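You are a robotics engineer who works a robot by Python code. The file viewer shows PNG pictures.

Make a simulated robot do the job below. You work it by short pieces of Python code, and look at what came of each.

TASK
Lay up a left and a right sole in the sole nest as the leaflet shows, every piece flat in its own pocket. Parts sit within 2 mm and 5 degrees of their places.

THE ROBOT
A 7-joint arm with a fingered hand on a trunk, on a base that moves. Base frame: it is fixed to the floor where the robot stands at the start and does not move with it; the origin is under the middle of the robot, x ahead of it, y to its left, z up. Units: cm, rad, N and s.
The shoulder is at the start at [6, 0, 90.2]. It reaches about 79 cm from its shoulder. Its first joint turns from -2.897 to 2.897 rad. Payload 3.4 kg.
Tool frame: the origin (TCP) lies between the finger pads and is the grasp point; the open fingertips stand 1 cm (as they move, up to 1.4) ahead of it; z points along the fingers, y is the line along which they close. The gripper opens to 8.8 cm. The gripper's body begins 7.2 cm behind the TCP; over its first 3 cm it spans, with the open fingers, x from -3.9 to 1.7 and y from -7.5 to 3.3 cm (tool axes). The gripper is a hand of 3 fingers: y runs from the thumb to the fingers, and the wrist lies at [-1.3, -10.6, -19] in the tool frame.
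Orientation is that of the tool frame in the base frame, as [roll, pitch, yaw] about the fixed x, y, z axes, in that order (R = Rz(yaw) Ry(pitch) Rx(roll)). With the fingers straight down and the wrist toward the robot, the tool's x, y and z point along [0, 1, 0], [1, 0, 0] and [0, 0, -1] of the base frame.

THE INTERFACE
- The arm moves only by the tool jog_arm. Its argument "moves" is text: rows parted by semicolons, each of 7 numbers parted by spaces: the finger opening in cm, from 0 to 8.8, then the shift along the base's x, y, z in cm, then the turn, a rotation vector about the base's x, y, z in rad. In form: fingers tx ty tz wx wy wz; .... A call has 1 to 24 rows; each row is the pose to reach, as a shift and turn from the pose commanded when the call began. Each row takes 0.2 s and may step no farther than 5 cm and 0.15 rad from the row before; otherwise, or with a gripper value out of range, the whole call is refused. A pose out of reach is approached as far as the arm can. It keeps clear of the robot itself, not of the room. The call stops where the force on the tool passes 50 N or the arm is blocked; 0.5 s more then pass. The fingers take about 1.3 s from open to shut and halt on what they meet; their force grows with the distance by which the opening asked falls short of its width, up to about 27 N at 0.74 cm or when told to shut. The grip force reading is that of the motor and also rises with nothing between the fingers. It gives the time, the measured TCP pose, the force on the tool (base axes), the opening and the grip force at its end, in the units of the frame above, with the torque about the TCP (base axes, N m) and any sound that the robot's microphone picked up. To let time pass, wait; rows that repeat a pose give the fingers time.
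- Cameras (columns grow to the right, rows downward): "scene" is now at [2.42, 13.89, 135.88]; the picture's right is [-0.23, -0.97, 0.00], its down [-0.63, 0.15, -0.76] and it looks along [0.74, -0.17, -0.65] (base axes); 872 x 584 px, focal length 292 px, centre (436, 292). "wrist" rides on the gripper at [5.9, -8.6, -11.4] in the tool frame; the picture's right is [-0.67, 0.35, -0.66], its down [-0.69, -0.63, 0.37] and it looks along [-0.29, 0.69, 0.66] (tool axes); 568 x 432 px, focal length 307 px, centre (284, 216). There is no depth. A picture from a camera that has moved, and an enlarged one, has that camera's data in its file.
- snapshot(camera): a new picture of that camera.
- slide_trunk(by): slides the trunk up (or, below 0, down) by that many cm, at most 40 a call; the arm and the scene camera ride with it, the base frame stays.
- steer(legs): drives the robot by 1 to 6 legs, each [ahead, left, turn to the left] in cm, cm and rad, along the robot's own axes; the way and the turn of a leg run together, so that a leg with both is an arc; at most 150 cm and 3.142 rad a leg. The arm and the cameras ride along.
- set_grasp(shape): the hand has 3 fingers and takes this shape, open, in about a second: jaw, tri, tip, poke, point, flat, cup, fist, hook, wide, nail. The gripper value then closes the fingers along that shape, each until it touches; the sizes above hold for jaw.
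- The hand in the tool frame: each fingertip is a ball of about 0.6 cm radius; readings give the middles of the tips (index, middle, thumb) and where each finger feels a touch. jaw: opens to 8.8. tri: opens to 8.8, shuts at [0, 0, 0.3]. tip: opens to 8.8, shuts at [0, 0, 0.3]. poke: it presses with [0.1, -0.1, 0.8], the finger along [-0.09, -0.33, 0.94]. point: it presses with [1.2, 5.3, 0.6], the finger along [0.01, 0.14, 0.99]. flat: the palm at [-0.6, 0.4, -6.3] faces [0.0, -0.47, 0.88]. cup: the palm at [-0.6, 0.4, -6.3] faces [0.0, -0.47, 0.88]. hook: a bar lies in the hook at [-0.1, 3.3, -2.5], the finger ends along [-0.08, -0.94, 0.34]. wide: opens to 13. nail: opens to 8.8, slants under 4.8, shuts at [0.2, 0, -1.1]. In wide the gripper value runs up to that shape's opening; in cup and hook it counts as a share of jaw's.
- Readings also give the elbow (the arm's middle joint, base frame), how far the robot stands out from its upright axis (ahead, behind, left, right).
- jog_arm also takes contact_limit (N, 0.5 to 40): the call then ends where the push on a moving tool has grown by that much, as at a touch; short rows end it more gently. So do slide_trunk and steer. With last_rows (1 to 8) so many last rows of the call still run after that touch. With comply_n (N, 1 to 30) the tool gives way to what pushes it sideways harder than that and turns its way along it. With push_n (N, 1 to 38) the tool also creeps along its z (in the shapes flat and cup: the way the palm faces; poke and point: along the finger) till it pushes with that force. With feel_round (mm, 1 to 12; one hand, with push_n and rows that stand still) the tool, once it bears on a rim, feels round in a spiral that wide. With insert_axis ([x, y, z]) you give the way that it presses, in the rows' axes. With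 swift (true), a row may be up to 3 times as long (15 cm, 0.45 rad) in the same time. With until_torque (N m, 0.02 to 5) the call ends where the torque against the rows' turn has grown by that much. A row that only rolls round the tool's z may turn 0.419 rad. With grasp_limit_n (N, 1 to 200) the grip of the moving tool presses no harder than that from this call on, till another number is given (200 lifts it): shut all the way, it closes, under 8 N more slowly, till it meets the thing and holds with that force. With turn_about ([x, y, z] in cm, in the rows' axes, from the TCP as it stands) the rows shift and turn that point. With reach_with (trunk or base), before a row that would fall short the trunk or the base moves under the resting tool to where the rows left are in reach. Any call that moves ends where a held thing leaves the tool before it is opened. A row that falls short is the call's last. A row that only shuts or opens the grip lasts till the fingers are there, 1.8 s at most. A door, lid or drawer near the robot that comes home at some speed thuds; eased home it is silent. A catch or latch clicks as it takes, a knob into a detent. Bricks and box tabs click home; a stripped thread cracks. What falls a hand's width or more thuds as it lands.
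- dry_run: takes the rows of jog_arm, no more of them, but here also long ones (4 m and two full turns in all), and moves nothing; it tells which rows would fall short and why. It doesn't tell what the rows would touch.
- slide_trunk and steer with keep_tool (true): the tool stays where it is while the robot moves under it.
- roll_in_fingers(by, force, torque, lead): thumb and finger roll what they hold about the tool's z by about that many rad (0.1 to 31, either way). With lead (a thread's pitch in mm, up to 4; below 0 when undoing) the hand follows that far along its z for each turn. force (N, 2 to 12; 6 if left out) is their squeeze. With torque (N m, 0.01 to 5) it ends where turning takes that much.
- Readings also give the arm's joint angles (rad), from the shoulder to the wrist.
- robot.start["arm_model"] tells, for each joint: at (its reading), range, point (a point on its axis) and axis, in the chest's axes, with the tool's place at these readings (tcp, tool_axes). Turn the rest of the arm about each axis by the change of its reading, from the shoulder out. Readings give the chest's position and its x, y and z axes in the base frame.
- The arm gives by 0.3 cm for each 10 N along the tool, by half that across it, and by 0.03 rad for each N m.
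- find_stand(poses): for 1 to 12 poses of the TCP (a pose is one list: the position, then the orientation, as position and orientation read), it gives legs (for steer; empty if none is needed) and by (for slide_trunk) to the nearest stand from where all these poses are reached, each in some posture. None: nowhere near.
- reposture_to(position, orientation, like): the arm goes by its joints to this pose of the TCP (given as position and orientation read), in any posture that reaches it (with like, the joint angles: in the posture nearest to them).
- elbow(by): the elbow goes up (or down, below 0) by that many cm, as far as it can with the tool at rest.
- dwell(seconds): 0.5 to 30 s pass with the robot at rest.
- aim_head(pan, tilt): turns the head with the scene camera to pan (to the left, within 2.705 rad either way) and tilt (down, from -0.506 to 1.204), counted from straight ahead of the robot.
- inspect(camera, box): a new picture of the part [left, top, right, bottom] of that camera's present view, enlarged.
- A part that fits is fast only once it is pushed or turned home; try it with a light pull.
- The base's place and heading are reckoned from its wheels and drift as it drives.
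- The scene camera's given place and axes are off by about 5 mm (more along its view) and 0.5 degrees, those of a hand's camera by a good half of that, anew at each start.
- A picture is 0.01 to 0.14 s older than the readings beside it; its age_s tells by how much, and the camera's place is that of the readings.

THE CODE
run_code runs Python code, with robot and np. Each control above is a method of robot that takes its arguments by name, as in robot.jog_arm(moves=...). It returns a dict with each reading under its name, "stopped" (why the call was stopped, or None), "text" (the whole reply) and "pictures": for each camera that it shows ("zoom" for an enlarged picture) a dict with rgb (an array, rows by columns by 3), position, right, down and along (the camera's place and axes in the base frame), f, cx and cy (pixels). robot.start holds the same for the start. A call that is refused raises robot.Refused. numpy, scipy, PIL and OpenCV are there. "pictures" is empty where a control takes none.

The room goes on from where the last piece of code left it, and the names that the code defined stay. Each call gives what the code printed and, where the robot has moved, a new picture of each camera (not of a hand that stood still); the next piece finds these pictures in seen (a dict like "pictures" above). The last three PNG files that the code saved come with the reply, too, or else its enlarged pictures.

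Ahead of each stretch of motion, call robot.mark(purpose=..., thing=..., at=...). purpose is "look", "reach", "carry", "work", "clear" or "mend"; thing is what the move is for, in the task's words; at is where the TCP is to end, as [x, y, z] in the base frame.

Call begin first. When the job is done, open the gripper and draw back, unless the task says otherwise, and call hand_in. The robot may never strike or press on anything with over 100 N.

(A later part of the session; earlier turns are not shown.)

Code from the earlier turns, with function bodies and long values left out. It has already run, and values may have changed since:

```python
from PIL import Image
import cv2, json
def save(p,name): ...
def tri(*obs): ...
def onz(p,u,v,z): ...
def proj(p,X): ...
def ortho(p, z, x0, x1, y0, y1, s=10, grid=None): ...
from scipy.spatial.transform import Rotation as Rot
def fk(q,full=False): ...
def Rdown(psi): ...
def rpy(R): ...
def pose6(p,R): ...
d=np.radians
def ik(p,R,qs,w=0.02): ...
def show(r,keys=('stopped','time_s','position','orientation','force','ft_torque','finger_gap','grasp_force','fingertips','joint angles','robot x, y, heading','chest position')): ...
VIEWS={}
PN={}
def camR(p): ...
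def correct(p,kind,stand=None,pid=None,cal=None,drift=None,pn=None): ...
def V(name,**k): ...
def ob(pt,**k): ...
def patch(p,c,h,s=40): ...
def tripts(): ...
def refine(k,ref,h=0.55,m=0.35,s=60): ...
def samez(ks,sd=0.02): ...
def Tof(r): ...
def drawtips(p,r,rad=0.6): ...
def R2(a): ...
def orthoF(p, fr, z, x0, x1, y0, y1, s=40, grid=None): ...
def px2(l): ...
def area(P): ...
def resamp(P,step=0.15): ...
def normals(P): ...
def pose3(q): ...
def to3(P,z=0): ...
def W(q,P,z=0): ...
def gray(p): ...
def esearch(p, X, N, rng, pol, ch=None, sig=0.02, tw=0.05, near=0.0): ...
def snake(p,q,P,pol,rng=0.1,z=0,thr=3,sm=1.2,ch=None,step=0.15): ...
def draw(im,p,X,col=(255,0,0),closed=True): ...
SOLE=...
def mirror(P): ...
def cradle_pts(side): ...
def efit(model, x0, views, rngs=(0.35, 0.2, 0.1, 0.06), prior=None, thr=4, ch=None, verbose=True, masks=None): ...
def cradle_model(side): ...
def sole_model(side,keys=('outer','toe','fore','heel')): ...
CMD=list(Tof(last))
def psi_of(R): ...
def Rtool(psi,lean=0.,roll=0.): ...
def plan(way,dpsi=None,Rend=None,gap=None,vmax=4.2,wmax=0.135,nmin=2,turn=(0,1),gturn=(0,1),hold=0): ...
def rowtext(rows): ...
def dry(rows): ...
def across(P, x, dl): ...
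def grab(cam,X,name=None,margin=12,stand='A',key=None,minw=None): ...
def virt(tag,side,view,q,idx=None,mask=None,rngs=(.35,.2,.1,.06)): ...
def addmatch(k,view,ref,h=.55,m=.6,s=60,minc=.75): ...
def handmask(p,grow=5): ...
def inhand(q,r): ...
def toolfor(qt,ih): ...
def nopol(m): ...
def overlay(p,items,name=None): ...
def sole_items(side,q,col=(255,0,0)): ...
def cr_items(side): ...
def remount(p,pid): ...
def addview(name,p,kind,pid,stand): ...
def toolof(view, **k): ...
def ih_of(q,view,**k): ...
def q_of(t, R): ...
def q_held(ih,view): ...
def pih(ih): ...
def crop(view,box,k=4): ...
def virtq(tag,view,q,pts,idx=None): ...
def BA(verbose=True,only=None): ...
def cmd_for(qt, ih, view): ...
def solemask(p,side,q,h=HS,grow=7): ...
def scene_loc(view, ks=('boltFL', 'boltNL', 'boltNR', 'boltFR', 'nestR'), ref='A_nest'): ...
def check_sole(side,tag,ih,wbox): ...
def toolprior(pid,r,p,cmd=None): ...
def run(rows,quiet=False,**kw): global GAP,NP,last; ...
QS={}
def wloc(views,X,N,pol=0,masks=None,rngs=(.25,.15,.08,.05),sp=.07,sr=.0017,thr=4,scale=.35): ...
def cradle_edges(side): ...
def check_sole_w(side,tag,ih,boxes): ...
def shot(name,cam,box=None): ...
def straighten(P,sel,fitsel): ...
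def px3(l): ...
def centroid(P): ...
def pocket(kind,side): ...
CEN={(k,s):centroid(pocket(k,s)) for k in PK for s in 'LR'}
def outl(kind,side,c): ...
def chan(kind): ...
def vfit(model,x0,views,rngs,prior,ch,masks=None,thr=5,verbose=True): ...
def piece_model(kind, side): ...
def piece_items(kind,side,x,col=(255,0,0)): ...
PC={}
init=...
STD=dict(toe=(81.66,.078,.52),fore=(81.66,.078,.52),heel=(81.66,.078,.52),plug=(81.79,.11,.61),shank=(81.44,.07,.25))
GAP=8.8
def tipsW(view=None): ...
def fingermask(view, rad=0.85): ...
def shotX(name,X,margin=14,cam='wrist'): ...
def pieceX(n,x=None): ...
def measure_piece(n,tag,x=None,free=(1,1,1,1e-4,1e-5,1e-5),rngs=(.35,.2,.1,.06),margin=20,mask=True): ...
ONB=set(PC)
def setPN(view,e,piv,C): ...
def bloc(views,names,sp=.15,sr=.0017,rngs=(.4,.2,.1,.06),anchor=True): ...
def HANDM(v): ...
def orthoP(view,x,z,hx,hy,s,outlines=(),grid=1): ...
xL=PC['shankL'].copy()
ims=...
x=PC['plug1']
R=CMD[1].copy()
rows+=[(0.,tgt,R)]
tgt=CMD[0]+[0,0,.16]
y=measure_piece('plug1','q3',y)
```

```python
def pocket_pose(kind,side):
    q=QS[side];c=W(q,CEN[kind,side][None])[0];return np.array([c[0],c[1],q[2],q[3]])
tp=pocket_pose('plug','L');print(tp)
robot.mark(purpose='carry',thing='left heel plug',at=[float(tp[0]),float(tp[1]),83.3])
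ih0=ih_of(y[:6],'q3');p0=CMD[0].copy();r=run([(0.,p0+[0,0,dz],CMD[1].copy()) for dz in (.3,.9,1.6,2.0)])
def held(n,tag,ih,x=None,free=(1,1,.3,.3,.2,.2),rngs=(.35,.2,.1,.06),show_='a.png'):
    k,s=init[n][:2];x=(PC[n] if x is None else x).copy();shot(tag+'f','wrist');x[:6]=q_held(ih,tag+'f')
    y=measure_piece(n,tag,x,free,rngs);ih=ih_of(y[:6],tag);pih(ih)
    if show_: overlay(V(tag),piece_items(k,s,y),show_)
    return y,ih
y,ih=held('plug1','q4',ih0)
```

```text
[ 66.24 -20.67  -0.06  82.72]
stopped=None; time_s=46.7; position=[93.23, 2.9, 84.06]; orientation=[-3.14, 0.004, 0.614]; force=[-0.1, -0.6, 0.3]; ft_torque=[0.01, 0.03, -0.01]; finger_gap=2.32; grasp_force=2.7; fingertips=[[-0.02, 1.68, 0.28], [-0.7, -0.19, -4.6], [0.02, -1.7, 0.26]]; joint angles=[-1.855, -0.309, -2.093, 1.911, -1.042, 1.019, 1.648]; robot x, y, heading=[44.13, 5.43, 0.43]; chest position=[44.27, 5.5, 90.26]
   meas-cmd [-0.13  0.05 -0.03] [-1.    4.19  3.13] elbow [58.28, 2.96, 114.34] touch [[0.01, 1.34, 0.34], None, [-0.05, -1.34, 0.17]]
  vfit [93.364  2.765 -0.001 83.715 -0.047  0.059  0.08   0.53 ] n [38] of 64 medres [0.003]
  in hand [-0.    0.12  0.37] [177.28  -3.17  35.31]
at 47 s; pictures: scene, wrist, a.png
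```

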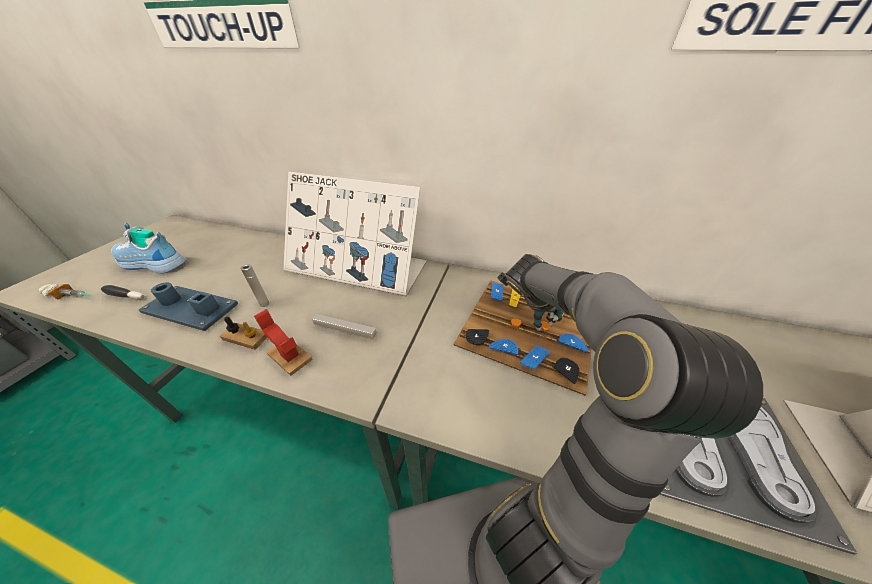

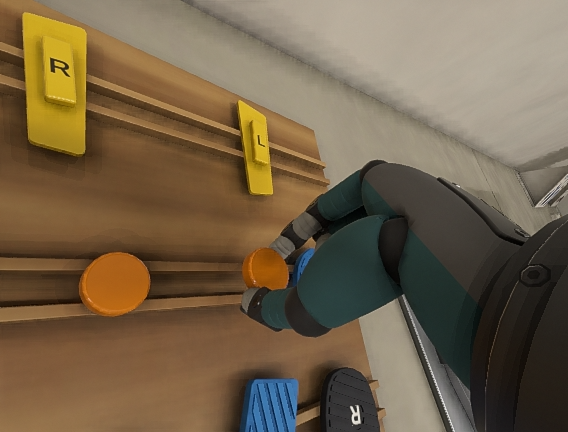

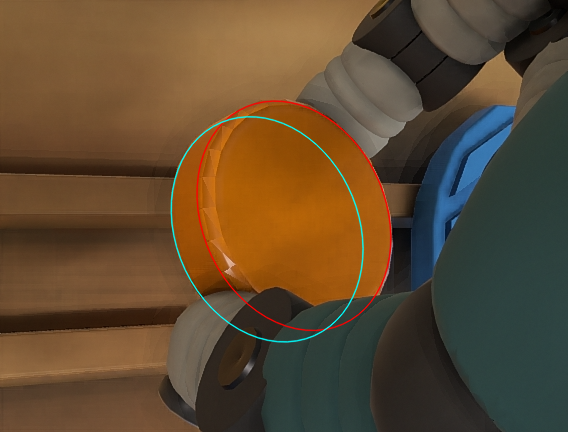

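```python
def level_tool(psi,ih,qt):
    R=Rtool(psi);return np.array([qt[0],qt[1],qt[3]])-R@ih[0],R
psi=tp[2]-np.pi/2
tn,Rn=level_tool(psi,ih,tp+[0,0,0,1.2]);print(tn)
p0=CMD[0].copy()
rows=plan([p0+[-3,-2.5,1.8],[75,-13,87],tn+[.6,.4,1.3],tn],Rend=Rn,turn=(0,.9));print(len(rows));rr=dry(rows)
if 'every row' in rr['text']: r=run(rows)
shot('q5f','wrist');shot('q5z','wrist',[150,150,380,325]);save(VIEWS['q5z']['p'],'a.png')
```

```text
[ 66.25 -20.55  84.29]
16
DRY every row is in reach
fingertips at the last pose, as now bent (base frame): [[66.0, -22.2, 83.9], [65.4, -20.3, 88.8], [66.2, -18.9, 84.0]]
stopped=None; time_s=50.6; position=[66.12, -20.58, 84.19]; orientation=[3.14, 0.001, -0.057]; force=[0.3, -0.7, -0.8]; ft_torque=[0.01, -0.03, -0.04]; finger_gap=2.41; grasp_force=3.2; fingertips=[[0.13, 1.66, 0.27], [-0.7, -0.19, -4.6], [0.02, -1.7, 0.26]]; joint angles=[-0.906, 0.485, -2.318, 2.414, -0.077, 0.546, 0.733]; robot x, y, heading=[44.13, 5.43, 0.43]; chest position=[44.24, 5.5, 90.29]
   meas-cmd [-0.13 -0.03 -0.1 ] [-1.53  1.09  0.27] elbow [54.53, 17.39, 114.12] touch [[-0.03, 1.29, 0.25], None, [0.07, -1.14, 0.14]]
at 51 s; pictures: scene, wrist, a.png
```

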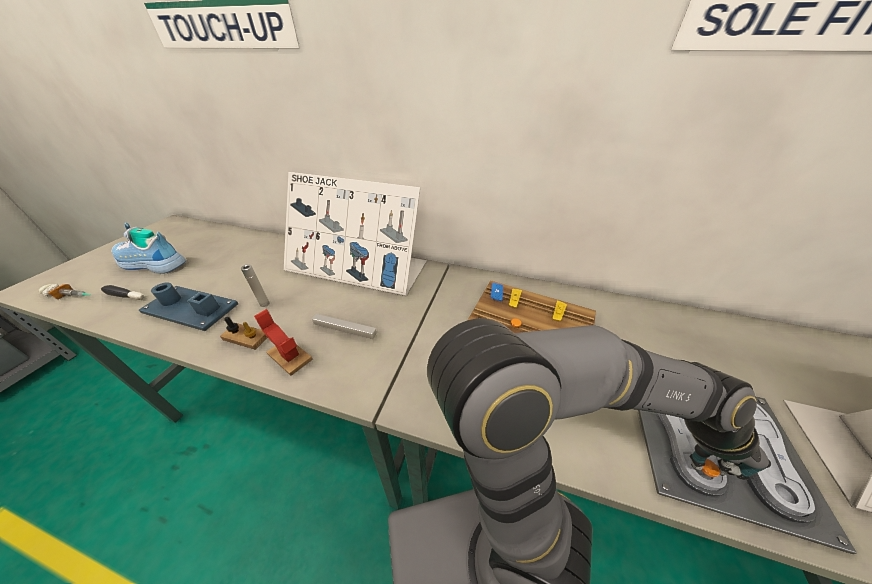

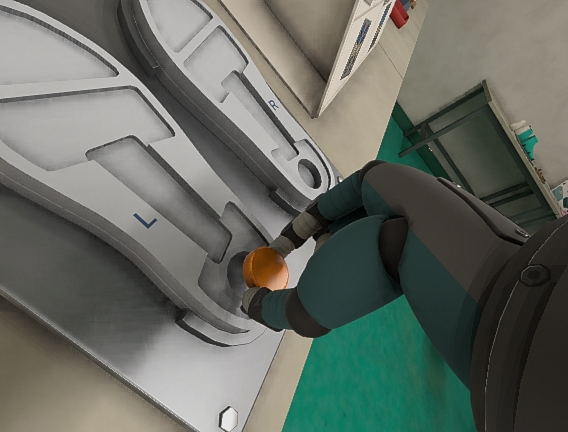

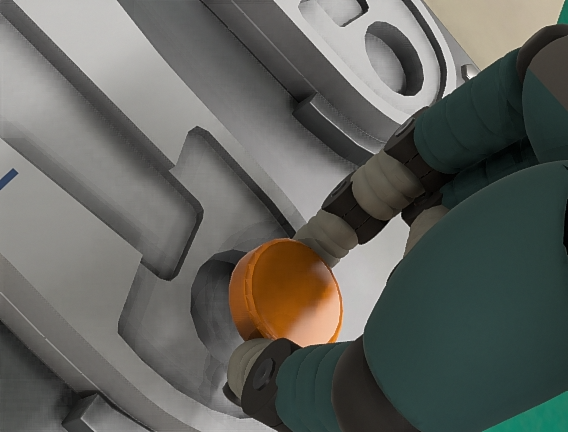

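```python
PLACED={}
def sole_edges(side):
    X,N,pol=sole_model(side)(QS[side]);Xs=[X];Ns=[N];ps=[pol];R=pose3(QS[side])[1]
    if ('plug',side) not in PLACED and ('heel',side) not in PLACED:
        P=pocket('plug',side);Xs.append(W(QS[side],P,-.3));Ns.append(to3(normals(P))@R.T);ps.append(np.ones(len(P)))
    P=pocket('shank',side);Nn=normals(P);m=(P[:,0]<.6)&(P[:,0]>-4.1)
    Xs.append(W(QS[side],P[m]));Ns.append(to3(Nn[m])@R.T);ps.append(np.ones(m.sum()))
    return np.vstack(Xs),np.vstack(Ns),np.concatenate(ps)
def piecemask(p,kind,side,x,grow=.12):
    m=np.zeros(p['rgb'].shape[:2],np.uint8);P=outl(kind,side,x[6]-grow)[0]
    for z in np.linspace(.12,-x[7],5): cv2.fillPoly(m,[np.round(proj(p,W(x[:6],P,z))).astype(np.int32)],1)
    if kind=='shank':
        for z in (0,.3,.6): cv2.fillPoly(m,[np.round(proj(p,W(x[:6],np.array([[2.1,.8],[-1.9,.8],[-1.9,-.8],[2.1,-.8]]),z))).astype(np.int32)],1)
    return m==0
def colourmask(p,grow=7):
    im=cv2.GaussianBlur(p['rgb'],(0,0),1).astype(np.float32);mx=im.max(2);mn=im.min(2);r,g,b=im[...,0],im[...,1],im[...,2]
    bad=((mx-mn)/(mx+15)>.36)|((g>r*1.25)&(b>r*1.25))
    return cv2.dilate(bad.astype(np.uint8),np.ones((grow,grow),np.uint8))==0
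def occl(v,heldp=None):
    p=V(v);m=colourmask(p)
    if VIEWS[v]['kind']=='w': m&=HANDM(v)&fingermask(v)
    for (k,s),x in PLACED.items():
        if k!='plug': m&=piecemask(p,k,s,x,.03)
    if heldp is not None: m&=piecemask(p,*heldp)
    return m
def sloc(views,sides,heldp=None,rngs=(.3,.2,.1,.06),pol=False):
    E=[sole_edges(s) for s in sides];X=np.vstack([e[0] for e in E]);N=np.vstack([e[1] for e in E]);pl=np.concatenate([e[2] for e in E])
    pid=VIEWS[views[0]]['pid'];PN[pid]=np.zeros(6);C=V(views[0])['position'];wr=VIEWS[views[0]]['kind']=='w';piv=toolof(views[0])[0] if wr else C
    masks=[occl(v,heldp) for v in views]
    def m(e):
        R=Rot.from_rotvec(e[3:]).as_matrix();return (X-piv-e[:3])@R+piv,N@R,pl
    pr=np.array([.15]*3+[.002]*3 if wr else [.06]*3+[.001]*3)*.3
    e=efit(m,np.zeros(6),[V(v) for v in views],rngs=rngs[:2],prior=pr,masks=masks,thr=3,verbose=False)
    e0=e.copy()
    def m2(e):
        X_,N_,_=m(e);return X_,N_,(pl if pol else 0)
    # second pass keeps the prior centred on zero
    e=efit(lambda z:m2(z+e0),np.zeros(6),[V(v) for v in views],rngs=rngs[2:],prior=pr,masks=masks,thr=3)+e0
    setPN(views[0],e,piv,C);print('  sloc',views[0],e[:3],e[3:]*1000)
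def rel(n,y,side=None):
    k,s=init[n][:2];s=side or s;tp=pocket_pose(k,s);dv=R2(-tp[2])@(y[:2]-tp[:2]);da=(y[2]-tp[2]+np.pi)%(2*np.pi)-np.pi
    print('  REL %s: along %.3f left %.3f turn %.2f deg tilt %s  bottom over sole top %.2f'%(n,dv[0],dv[1],np.degrees(da),np.degrees(y[4:6]),y[3]-y[7]-tp[3]));return dv,da
def sitems(side): return [(W(QS[side],P if side=='L' else mirror(P)),(0,255,0)) for P in SOLE.values()]+[(W(QS[side],pocket(k,side),-.3),(0,160,255)) for k in ('plug','shank')]
x=PC['plug1'].copy();x[:6]=q_held(ih,'q5f');hp=('plug','L',x)
sloc(['q5f','q5z'],'L',hp)
y,ih=held('plug1','q5',ih,show_=None);rel('plug1',y)
shot('q5s','scene',[640,410,785,507]);sloc(['q5s'],'LR',('plug','L',y),pol=True)
ys=vfit(piece_model('plug','L'),y,[V('q5s')],(.3,.15,.08),[1,1,1e-6,1e-6,1e-6,1e-6,1e-6,1e-6],chan('plug'));rel('plug1',ys)
overlay(V('q5z'),piece_items('plug','L',y)+sitems('L'),'a.png');overlay(V('q5s'),piece_items('plug','L',y)+sitems('L'),'b.png');overlay(V('q5f'),sitems('L')+sitems('R'),'c.png');
```

```text
fit [-0.001  0.002  0.005  0.001 -0.     0.   ] n [514, 223] of 792 medres [0.005, 0.005]
  sloc q5f [-0.19 -0.02  0.08] [2.81 0.03 0.84]
  vfit [ 66.038 -20.638  -0.671  84.083   0.005   0.058   0.08    0.53 ] n [38] of 64 medres [0.003]
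  in hand [0.04 0.08 0.26] [178.09  -2.74  35.28]
  REL plug1: along -0.204 left 0.017 turn -35.16 deg tilt [0.26 3.35]  bottom over sole top 0.83
  fit [-0.076 -0.033 -0.004  0.001 -0.001  0.   ] n [531] of 1584 medres [0.004]
  sloc q5s [-0.19 -0.05 -0.02] [ 0.82 -2.12  0.46]
  vfit [ 66.158 -20.626  -0.671  84.083   0.005   0.058   0.08    0.53 ] n [45] of 64 medres [0.009]
  REL plug1: along -0.085 left 0.036 turn -35.16 deg tilt [0.26 3.35]  bottom over sole top 0.83
at 51 s; pictures: a.png, b.png, c.png
```

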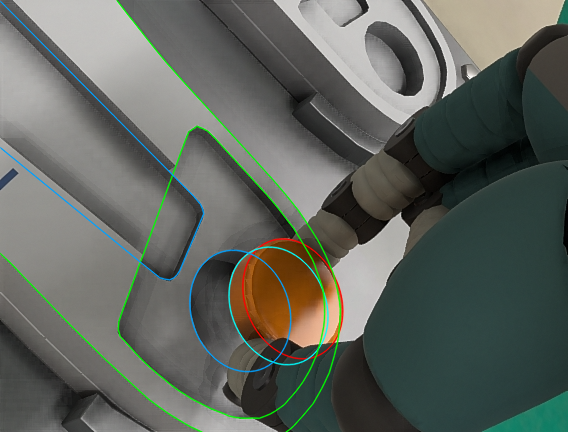

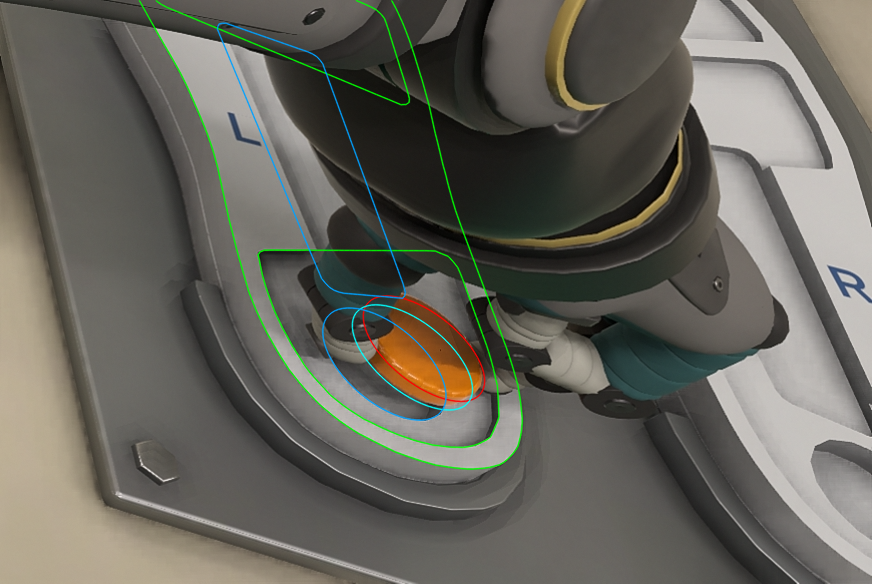

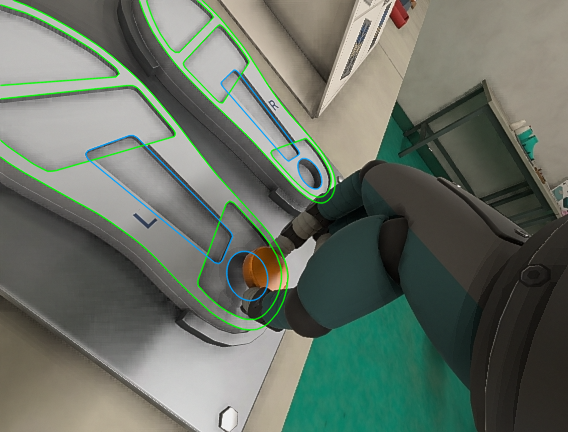

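```python
sloc(['q5s'],'LR',('plug','L',y),pol=True,rngs=(.3,.2,.15,.1,.06))
yj=vfit(piece_model('plug','L'),y,[V('q5'),V('q5s')],(.2,.15,.08),[1,1,1e-6,1,.1,.1,.05,.1],chan('plug'),masks=[fingermask('q5'),None]);rel('plug1',yj);pih(ih_of(yj[:6],'q5'))
print(toolof('q5')[0]-CMD[0])
```

```text
fit [-0.076 -0.033 -0.004  0.001 -0.001  0.   ] n [531] of 1584 medres [0.004]
  sloc q5s [-0.19 -0.05 -0.02] [ 0.82 -2.12  0.46]
  vfit [ 66.089 -20.548  -0.671  84.198   0.      0.04    0.089   0.535] n [38, 47] of 64 medres [0.004, 0.01]
  REL plug1: along -0.159 left 0.109 turn -35.16 deg tilt [0.   2.32]  bottom over sole top 0.94
  in hand [ 0.08 -0.01  0.15] [178.53  -1.78  35.26]
[-0.24 -0.01  0.05]
at 51 s; pictures: none, as the robot has not moved
```

```python
def go_place(n,y,view,dz,side=None,turn=True,level=True,contact=2.5,steps=None):
    """move so that the held piece stands over its pocket, and dz lower"""
    k,s=init[n][:2];s=side or s;tp=pocket_pose(k,s);ih=ih_of(y[:6],view)
    qt=np.array([tp[0],tp[1],tp[2] if turn else y[2],y[3],0 if level else y[4],0 if level else y[5]])
    tn,Rn=cmd_for(qt,ih,view);sh=tn-CMD[0];rv=Rot.from_matrix(Rn@CMD[1].T).as_rotvec();print('  shift',sh,'turn',np.degrees(rv))
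    rows=[]
    for f,g in steps or ((.6,.2),(1,.5),(1,.8),(1,1)):
        rows.append((0.,CMD[0]+sh*f-[0,0,dz*g],Rot.from_rotvec(rv*f).as_matrix()@CMD[1]))
    return run(rows,**(dict(contact_limit=contact) if contact else {}))
ih=ih_of(yj[:6],'q5')
r=go_place('plug1',yj,'q5',1.05,turn=False,level=False)
def look_place(n,tag,ih,x,side,scene_box=None,wbox=[150,150,380,325],free=(1,1,.3,.03,.05,.05)):
    k=init[n][0];shot(tag+'f','wrist');shot(tag+'z','wrist',wbox);x=x.copy();x[:6]=q_held(ih,tag+'f')
    sloc([tag+'f',tag+'z'],side,(k,side,x));x[:6]=q_held(ih,tag+'f')
    y=measure_piece(n,tag,x,free,(.25,.15,.1,.06));rel(n,y,side);pih(ih_of(y[:6],tag))
    ims=[overlay(V(tag),piece_items(k,init[n][1],y)+sitems(side)),VIEWS[tag+'z']['p']['rgb']];Image.fromarray(np.hstack(ims)).save('a.png')
    if scene_box:
        shot(tag+'s','scene',scene_box);sloc([tag+'s'],'LR',(k,side,y),pol=True,rngs=(.3,.2,.15,.1,.06))
        overlay(V(tag+'s'),piece_items(k,init[n][1],y)+sitems(side),'b.png')
    return y
y=look_place('plug1','q6',ih,yj,'L',[640,410,785,507],free=(1,1,.3,.001,.01,.01))
```

```text
shift [ 0.15 -0.12  0.  ] turn [0. 0. 0.]
STOPPED stopped in row 4: the force on the tool changed by as much as was asked; the commanded pose now lies on the row's line, as far along as the tool got
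stopped=stopped in row 4: the force on the tool changed by as much as was asked; the commanded pose now lies on the row's line, as far along as the tool got; time_s=52.1; position=[66.19, -20.71, 83.49]; orientation=[3.14, 0.001, -0.057]; force=[-0.6, -0.3, -0.3]; ft_torque=[-0.05, 0.02, -0.02]; finger_gap=2.45; grasp_force=2.9; fingertips=[[-0.07, 1.65, 0.34], [-0.7, -0.19, -4.6], [-0.1, -1.62, 0.21]]; joint angles=[-0.871, 0.468, -2.278, 2.421, -0.089, 0.517, 0.756]; robot x, y, heading=[44.13, 5.43, 0.43]; chest position=[44.23, 5.5, 90.29]
touch [[0.06, 1.48, 0.49], None, [0.0, -1.16, 0.19]]
  fit [-0.     0.002  0.004  0.     0.     0.   ] n [498, 212] of 792 medres [0.005, 0.005]
  sloc q6f [-0.13 -0.07  0.11] [0.88 0.35 0.96]
  vfit [ 66.204 -20.807  -0.67   83.418  -0.005   0.065   0.089   0.535] n [37] of 64 medres [0.006]
  REL plug1: along -0.028 left -0.142 turn -35.11 deg tilt [-0.29  3.75]  bottom over sole top 0.16
  in hand [0.08 0.   0.15] [177.49  -2.77  35.29]
  fit [-0.049 -0.025 -0.006  0.    -0.001  0.   ] n [546] of 1584 medres [0.004]
  sloc q6s [-0.25 -0.09 -0.02] [ 1.19 -2.76  1.1 ]
at 52 s; pictures: scene, wrist, a.png, b.png
```

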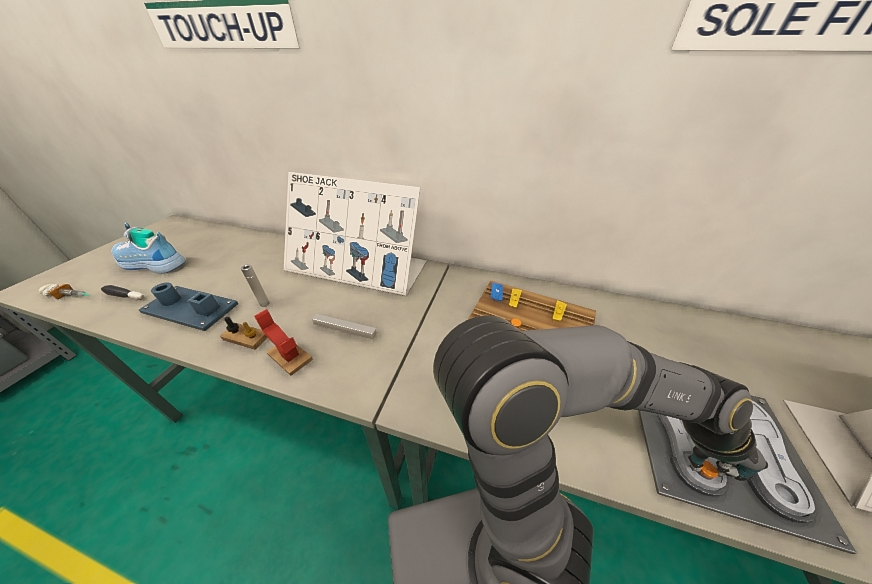

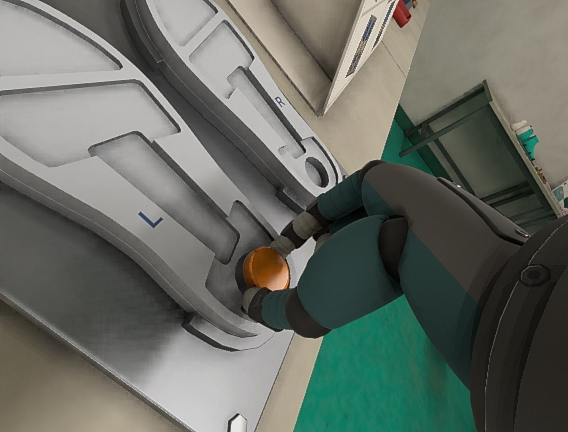

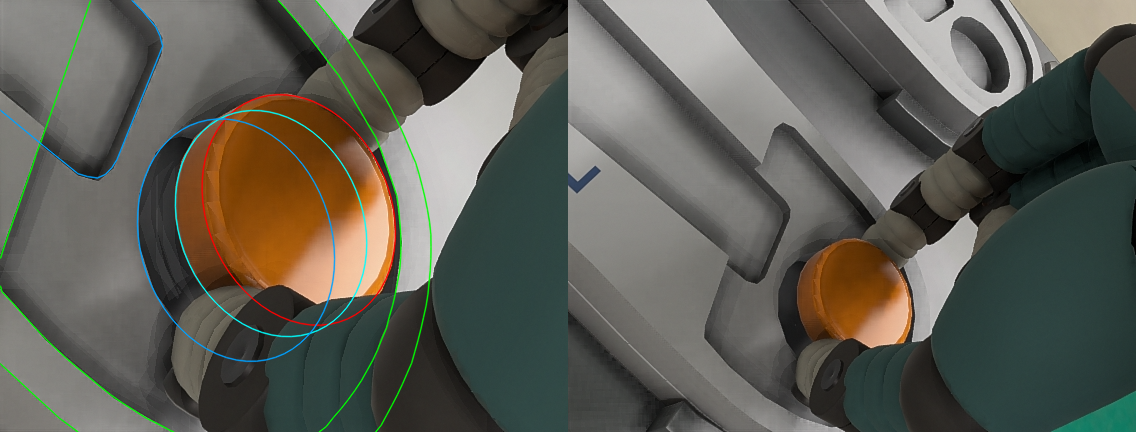

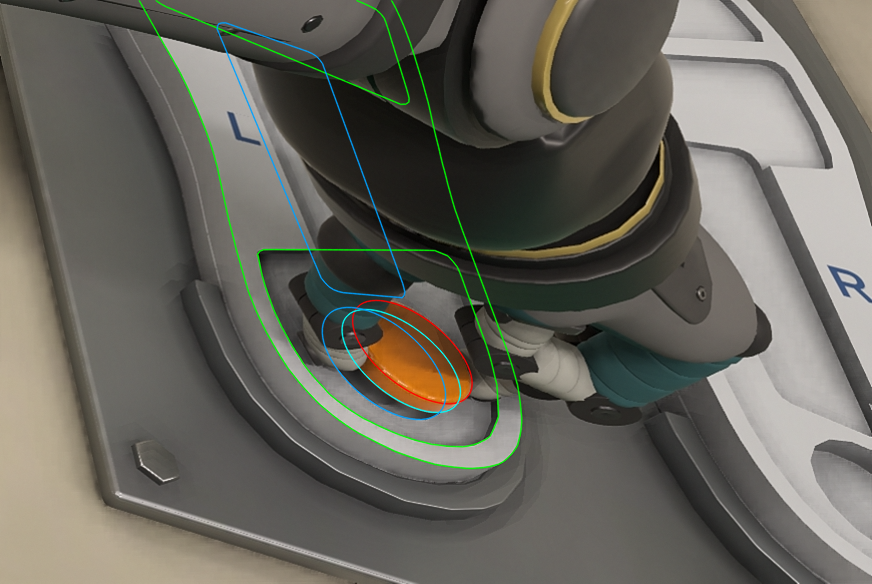

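```python
ih=ih_of(y[:6],'q6')
r=run([(0.,CMD[0]+[.035,.125,-.08],CMD[1].copy())]*2)
y=look_place('plug1','q7',ih,y,'L',[640,410,785,507],free=(1,1,.3,.001,.01,.01))
yj=vfit(piece_model('plug','L'),y,[V('q7'),V('q7s')],(.15,.08),[1,1,1e-6,1,.02,.02,1e-6,1e-6],chan('plug'),masks=[fingermask('q7'),None]);rel('plug1',yj);
```

```text
stopped=None; time_s=52.7; position=[66.2, -20.58, 83.43]; orientation=[3.138, 0.001, -0.057]; force=[0.6, -1.3, 2.9]; ft_torque=[-0.06, 0.0, 0.0]; finger_gap=2.46; grasp_force=2.6; fingertips=[[-0.07, 1.65, 0.34], [-0.7, -0.19, -4.6], [-0.1, -1.62, 0.21]]; joint angles=[-0.878, 0.475, -2.279, 2.426, -0.084, 0.517, 0.754]; robot x, y, heading=[44.13, 5.43, 0.43]; chest position=[44.23, 5.5, 90.3]
   meas-cmd [-0.24 -0.04  0.02] [-3.53  1.2   0.27] elbow [54.63, 17.09, 114.2] touch [[0.22, 1.59, 0.75], None, [0.02, -1.18, 0.21]]
  fit [0.    0.001 0.004 0.    0.    0.   ] n [496, 216] of 792 medres [0.005, 0.004]
  sloc q7f [-0.22 -0.13  0.12] [2.87 0.25 4.14]
  vfit [ 66.216 -20.696  -0.667  83.416  -0.005   0.067   0.089   0.535] n [37] of 64 medres [0.005]
  REL plug1: along -0.023 left -0.031 turn -34.94 deg tilt [-0.31  3.85]  bottom over sole top 0.16
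  in hand [0.07 0.02 0.15] [177.44  -2.87  35.3 ]
  fit [-0.021 -0.016 -0.005  0.    -0.     0.   ] n [559] of 1584 medres [0.007]
  sloc q7s [-0.29 -0.21 -0.  ] [ 2.44 -3.31  1.58]
  vfit [ 66.212 -20.658  -0.667  83.436  -0.009   0.053   0.089   0.535] n [37, 47] of 64 medres [0.01, 0.016]
  REL plug1: along -0.029 left 0.006 turn -34.94 deg tilt [-0.53  3.02]  bottom over sole top 0.18
at 53 s; pictures: scene, wrist, a.png, b.png
```

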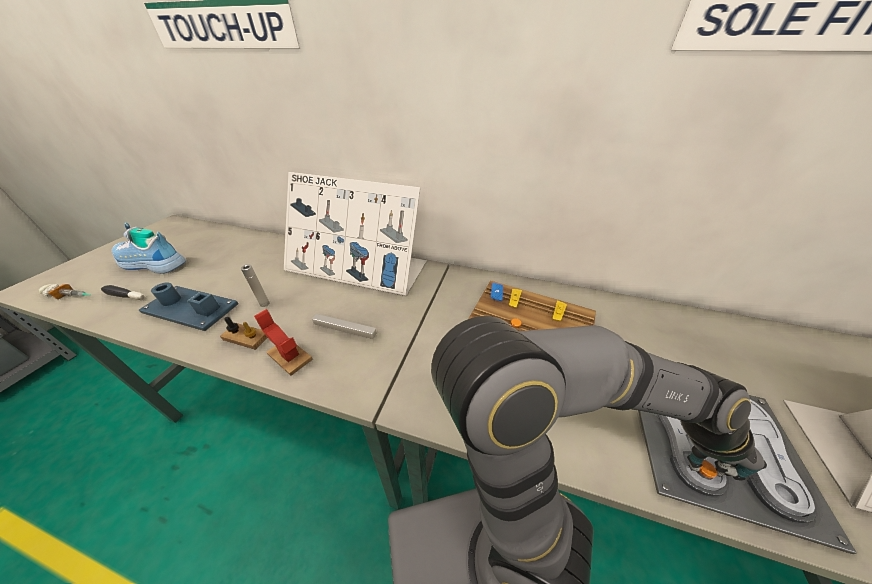

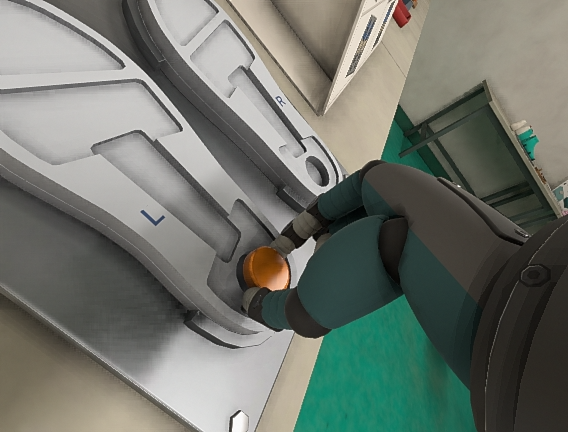

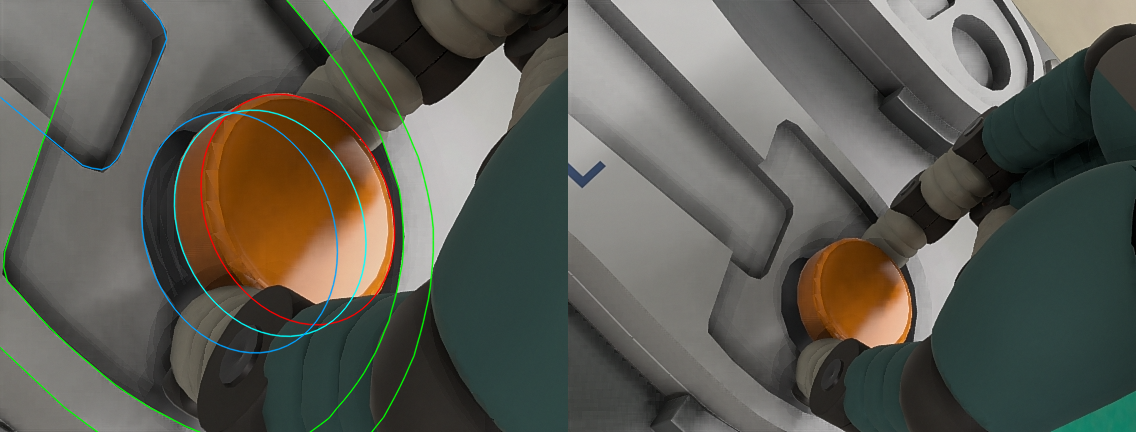

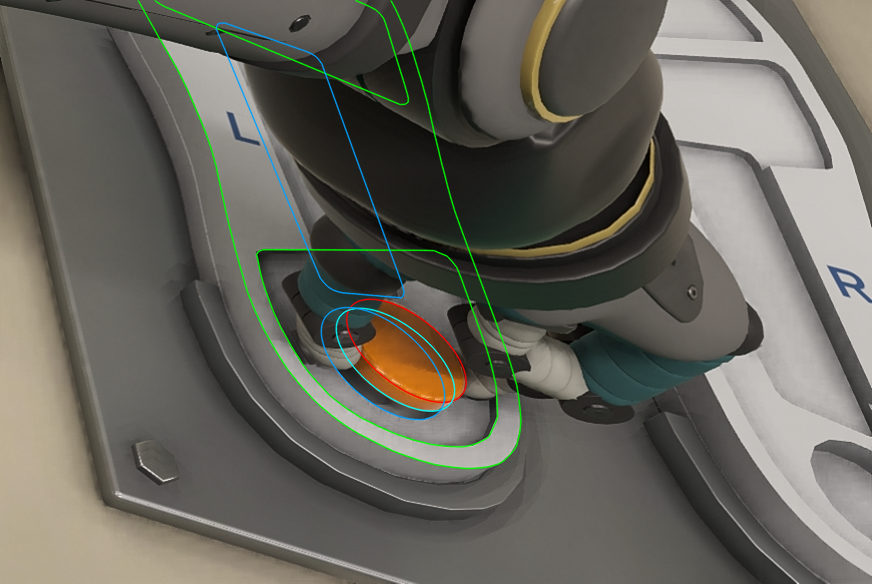

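```python
robot.mark(purpose='clear',thing='left heel plug',at=[float(CMD[0][0]),float(CMD[0][1]),85.5])
p0=CMD[0]+[.02,-.02,.1];R=CMD[1].copy()
r=run([(0.,p0,R),(3.4,p0,R),(3.4,p0,R),(3.7,p0+[0,0,.8],R),(4.0,p0+[0,0,2],R)])
shot('q8f','wrist');shot('q8z','wrist',[130,200,330,352]);shot('q8s','scene',[640,410,785,507]);save(VIEWS['q8z']['p'],'a.png');save(VIEWS['q8s']['p'],'b.png')
```

```text
stopped=None; time_s=55.2; position=[66.26, -20.54, 85.47]; orientation=[3.14, 0.001, -0.057]; force=[0.4, 0.0, -0.6]; ft_torque=[-0.02, -0.01, 0.05]; finger_gap=4.06; grasp_force=0.1; fingertips=[[0.06, 2.66, 0.39], [-0.69, -0.28, -4.01], [-0.05, -2.74, 0.22]]; joint angles=[-0.923, 0.504, -2.346, 2.388, -0.054, 0.59, 0.702]; robot x, y, heading=[44.13, 5.43, 0.43]; chest position=[44.24, 5.5, 90.29]
   meas-cmd [-0.2   0.02 -0.04] [-1.53  1.09  0.27] elbow [54.15, 17.75, 114.15] touch None
at 55 s; pictures: scene, wrist, a.png, b.png
```

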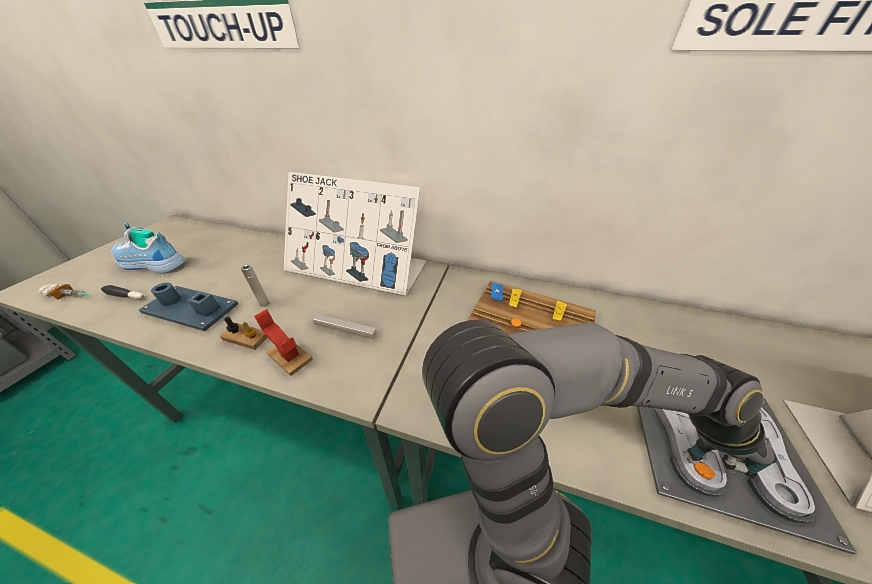

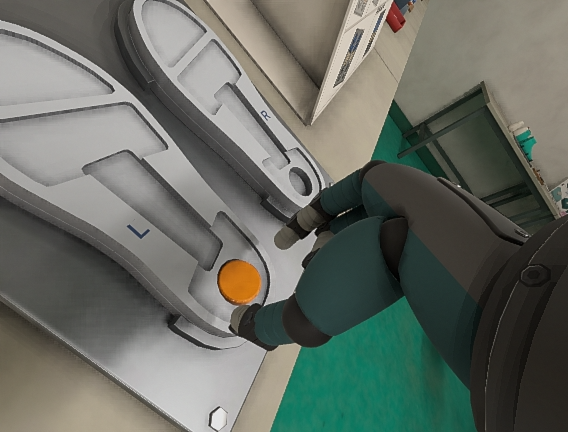

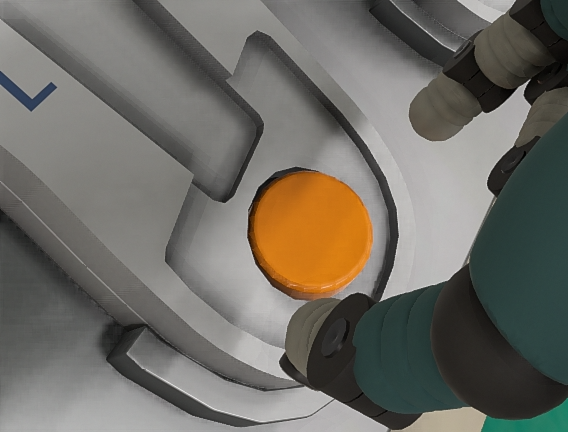

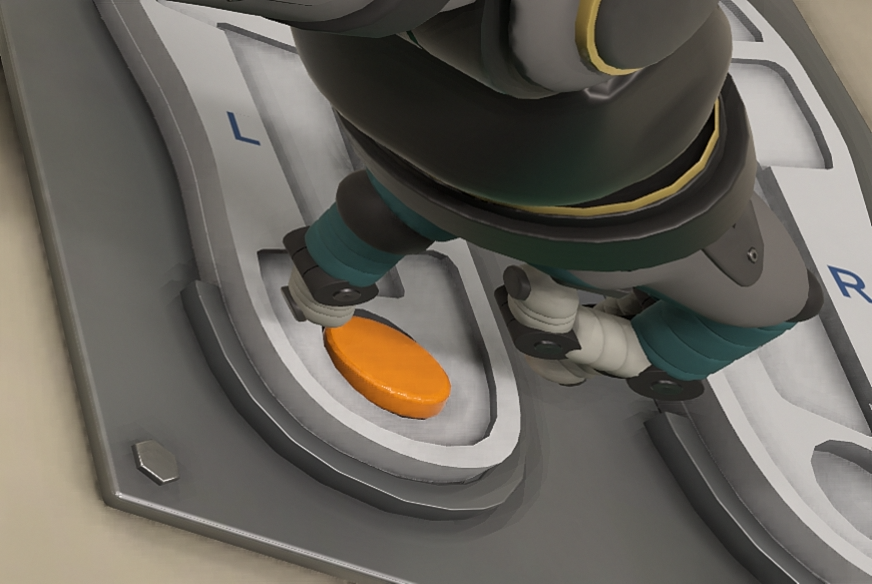

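```python
tp=pocket_pose('plug','L');x=y.copy();x[:6]=[tp[0]-.1,tp[1]+.05,0,82.72,0,.2]
sloc(['q8f','q8z'],'L',('plug','L',x));sloc(['q8s'],'LR',('plug','L',x),pol=True,rngs=(.3,.2,.15,.1,.06))
yj=vfit(piece_model('plug','L'),x,[V('q8z'),V('q8s')],(.4,.3,.2,.15,.08),[1,1,1e-6,1,.3,.3,1e-6,1e-6],chan('plug'),masks=[fingermask('q8z',.7),None]);rel('plug1',yj)
overlay(V('q8z'),piece_items('plug','L',yj)+sitems('L'),'a.png');overlay(V('q8s'),piece_items('plug','L',yj)+sitems('L'),'b.png');
print(toolof('q8z')[0],CMD[0])
```

```text
fit [-0.002 -0.     0.004  0.001 -0.     0.   ] n [535, 230] of 792 medres [0.005, 0.003]
  sloc q8f [-0.25 -0.04  0.05] [ 2.37 -0.22  2.96]
  fit [-0.019 -0.013 -0.006  0.    -0.     0.   ] n [566] of 1584 medres [0.006]
  sloc q8s [-0.3  -0.18 -0.02] [ 2.06 -3.17  1.8 ]
  vfit [ 66.199 -20.724   0.     82.724   0.057   0.223   0.089   0.535] n [64, 61] of 64 medres [0.016, 0.021]
  REL plug1: along -0.039 left -0.060 turn 3.28 deg tilt [ 3.27 12.75]  bottom over sole top -0.53
[ 66.14 -20.58  85.56] [ 66.46 -20.56  85.51]
at 55 s; pictures: a.png, b.png
```

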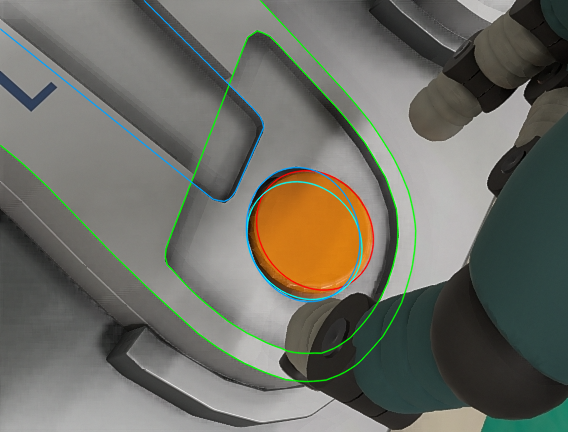

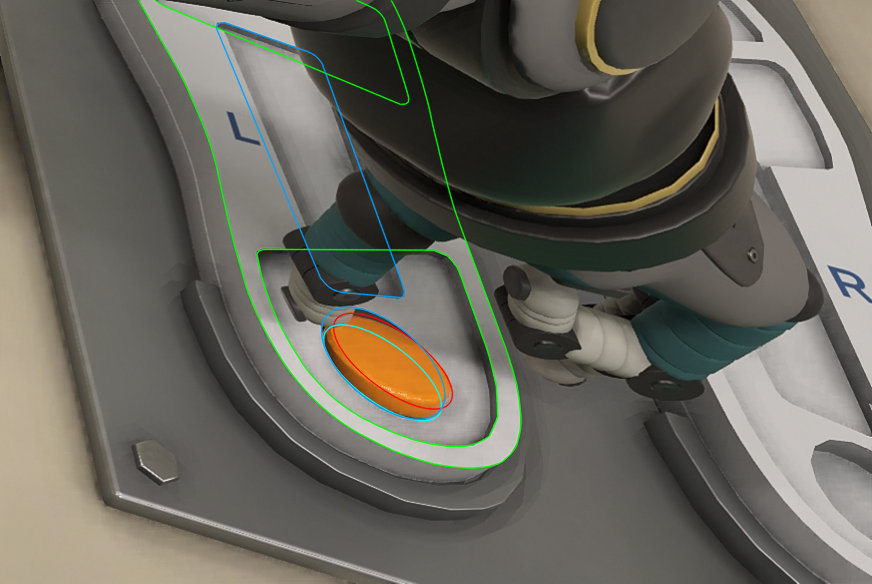

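```python
CMD[0]=toolof('q8z')[0].copy();R=CMD[1].copy();fi=R@np.array([.06,2.66,0])
def at(x,y,z): return np.array([x-fi[0],y-fi[1],z])
robot.mark(purpose='mend',thing='left heel plug',at=[float(v) for v in at(64.9,-20.35,83.72)])
r=run(plan([at(64.3,-20.5,84.9),at(64.05,-20.17,83.74)],vmax=1.8,nmin=4),quiet=True)
r=run([(GAP,at(64.05+.97*s,-20.17-.2*s,83.74),R) for s in (.2,.4,.55,.7,.82,.9)],contact_limit=4)
shot('q9f','wrist');shot('q9z','wrist',[190,170,360,300]);shot('q9s','scene',[640,410,785,507]);save(VIEWS['q9z']['p'],'a.png');save(VIEWS['q9s']['p'],'b.png')
```

```text
stopped=None; time_s=58.1; position=[65.15, -17.69, 83.65]; orientation=[3.139, 0.002, -0.054]; force=[-0.6, 0.2, 0.7]; ft_torque=[-0.01, -0.03, 0.01]; finger_gap=3.9; grasp_force=0.1; fingertips=[[0.05, 2.51, 0.41], [-0.69, -0.28, -4.01], [-0.05, -2.74, 0.22]]; joint angles=[-0.981, 0.627, -2.363, 2.519, 0.058, 0.567, 0.646]; robot x, y, heading=[44.13, 5.43, 0.43]; chest position=[44.24, 5.51, 90.29]
   meas-cmd [ 0.13  0.   -0.09] [-2.48  2.14  3.27] elbow [54.07, 20.69, 112.74] touch None
at 58 s; pictures: scene, wrist, a.png, b.png
```

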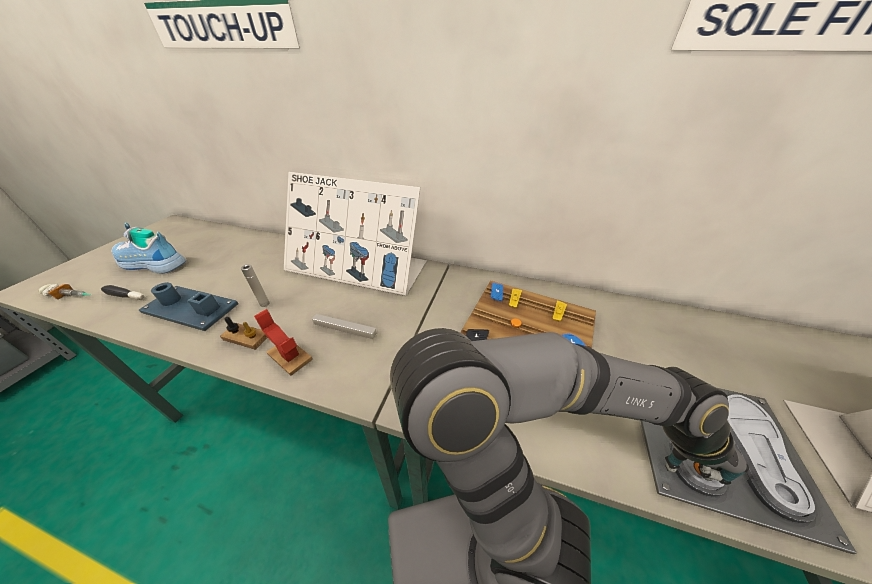

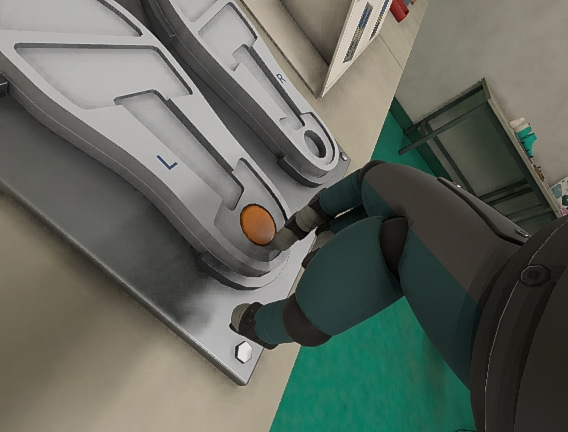

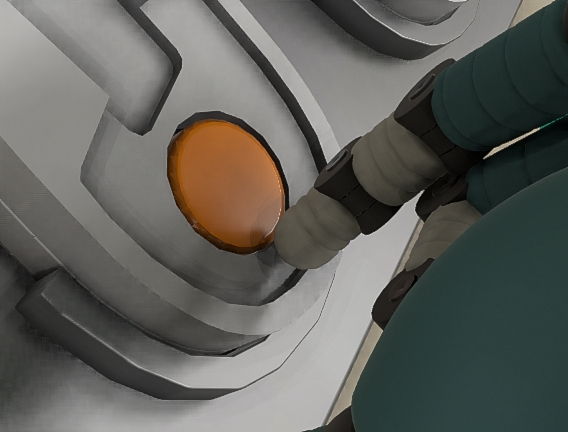

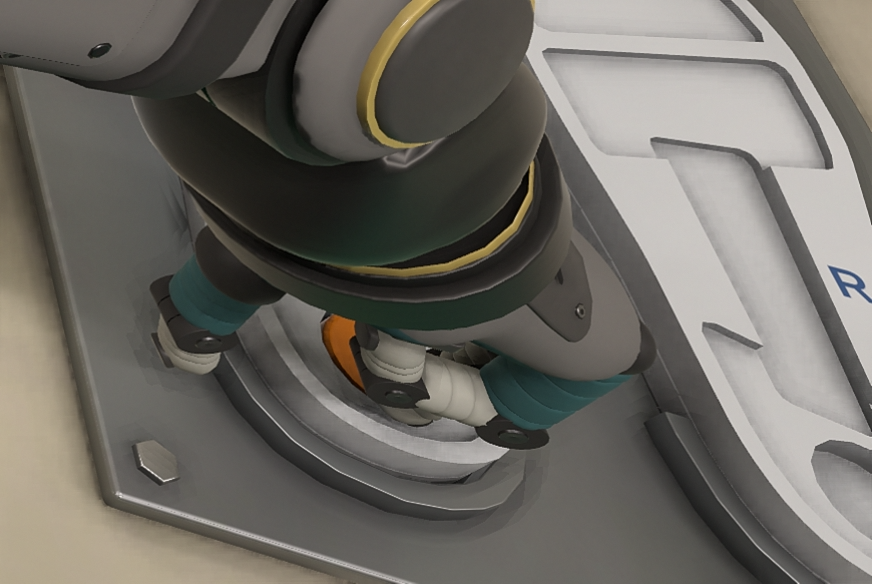

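```python
x=yj.copy();x[:6]=[tp[0],tp[1],0,82.36,0,0];x[7]=.08
sloc(['q9f','q9z'],'L',('plug','L',x))
yy=vfit(piece_model('plug','L'),x,[V('q9z')],(.2,.15,.08),[1,1,1e-6,1,.1,.1,1e-6,1e-6],chan('plug'),masks=[fingermask('q9z',.7)]);rel('plug1',yy)
PLACED['plug','L']=yy;ONB.discard('plug1');CMD[0]=toolof('q9z')[0].copy()
x=PC['plug2'];psi=d(-14)
robot.mark(purpose='reach',thing='right heel plug',at=[float(x[0]),float(x[1]),82.1])
p0=CMD[0].copy()
rows=plan([p0+[.6,0,2],[79,-8,87.5],[x[0]-.6,x[1]-.5,85.5],[x[0],x[1],84.2]],Rend=Rtool(psi),turn=(.12,.92));print(len(rows));rr=dry(rows)
if 'every row' in rr['text']:
    r=run(rows);shot('r1f','wrist');shotX('r1',pieceX('plug2'),25);bloc(['r1f','r1'],['plug2','shankR','shankL','foreR','toeL'])
    y=measure_piece('plug2','r1');print(y[:3]-x[:3]);overlay(V('r1'),piece_items('plug','R',y),'a.png')
```

```text
fit [-0.003  0.004  0.008  0.001 -0.     0.   ] n [552, 164] of 792 medres [0.005, 0.004]
  sloc q9f [-0.2  -0.07  0.12] [ 1.63 -0.56 14.94]
  vfit [ 66.155 -20.763  -0.     82.284   0.002   0.025   0.089   0.08 ] n [60] of 64 medres [0.009]
  REL plug1: along -0.080 left -0.102 turn 3.28 deg tilt [0.14 1.44]  bottom over sole top -0.52
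20
DRY every row is in reach
fingertips at the last pose, as now bent (base frame): [[97.8, 8.7, 83.7], [94.9, 8.6, 88.1], [92.7, 9.8, 83.9]]
stopped=None; time_s=62.4; position=[95.36, 9.28, 84.04]; orientation=[3.141, 0.005, 1.326]; force=[0.9, 0.1, 0.3]; ft_torque=[-0.01, -0.03, 0.0]; finger_gap=3.97; grasp_force=0.1; fingertips=[[0.09, 2.6, 0.38], [-0.69, -0.28, -4.01], [-0.05, -2.74, 0.22]]; joint angles=[-0.735, 0.297, -1.206, 1.974, 0.209, 0.436, 0.148]; robot x, y, heading=[44.13, 5.43, 0.43]; chest position=[44.21, 5.44, 90.31]
   meas-cmd [ 0.34  0.16 -0.16] [-4.99  0.64 -0.45] elbow [56.24, 14.66, 114.84] touch None
  bloc [ 0.23  0.09 -0.03] [-2.1  -5.42  1.14] {'plug2': (51, 0.015), 'shankR': (163, 0.012), 'foreR': (133, 0.015), 'toeL': (70, 0.011)}
  tool [95.38  9.27 84.11] minus cmd [ 0.36  0.14 -0.09] minus meas [ 0.02 -0.01  0.07] [-5.76 -4.53  0.14]
  vfit [95.005  9.086  0.    81.75   0.    -0.     0.08   0.53 ] n [51] of 64 medres [0.007]
[-0.01 -0.04 -0.  ]
at 62 s; pictures: scene, wrist, a.png
```

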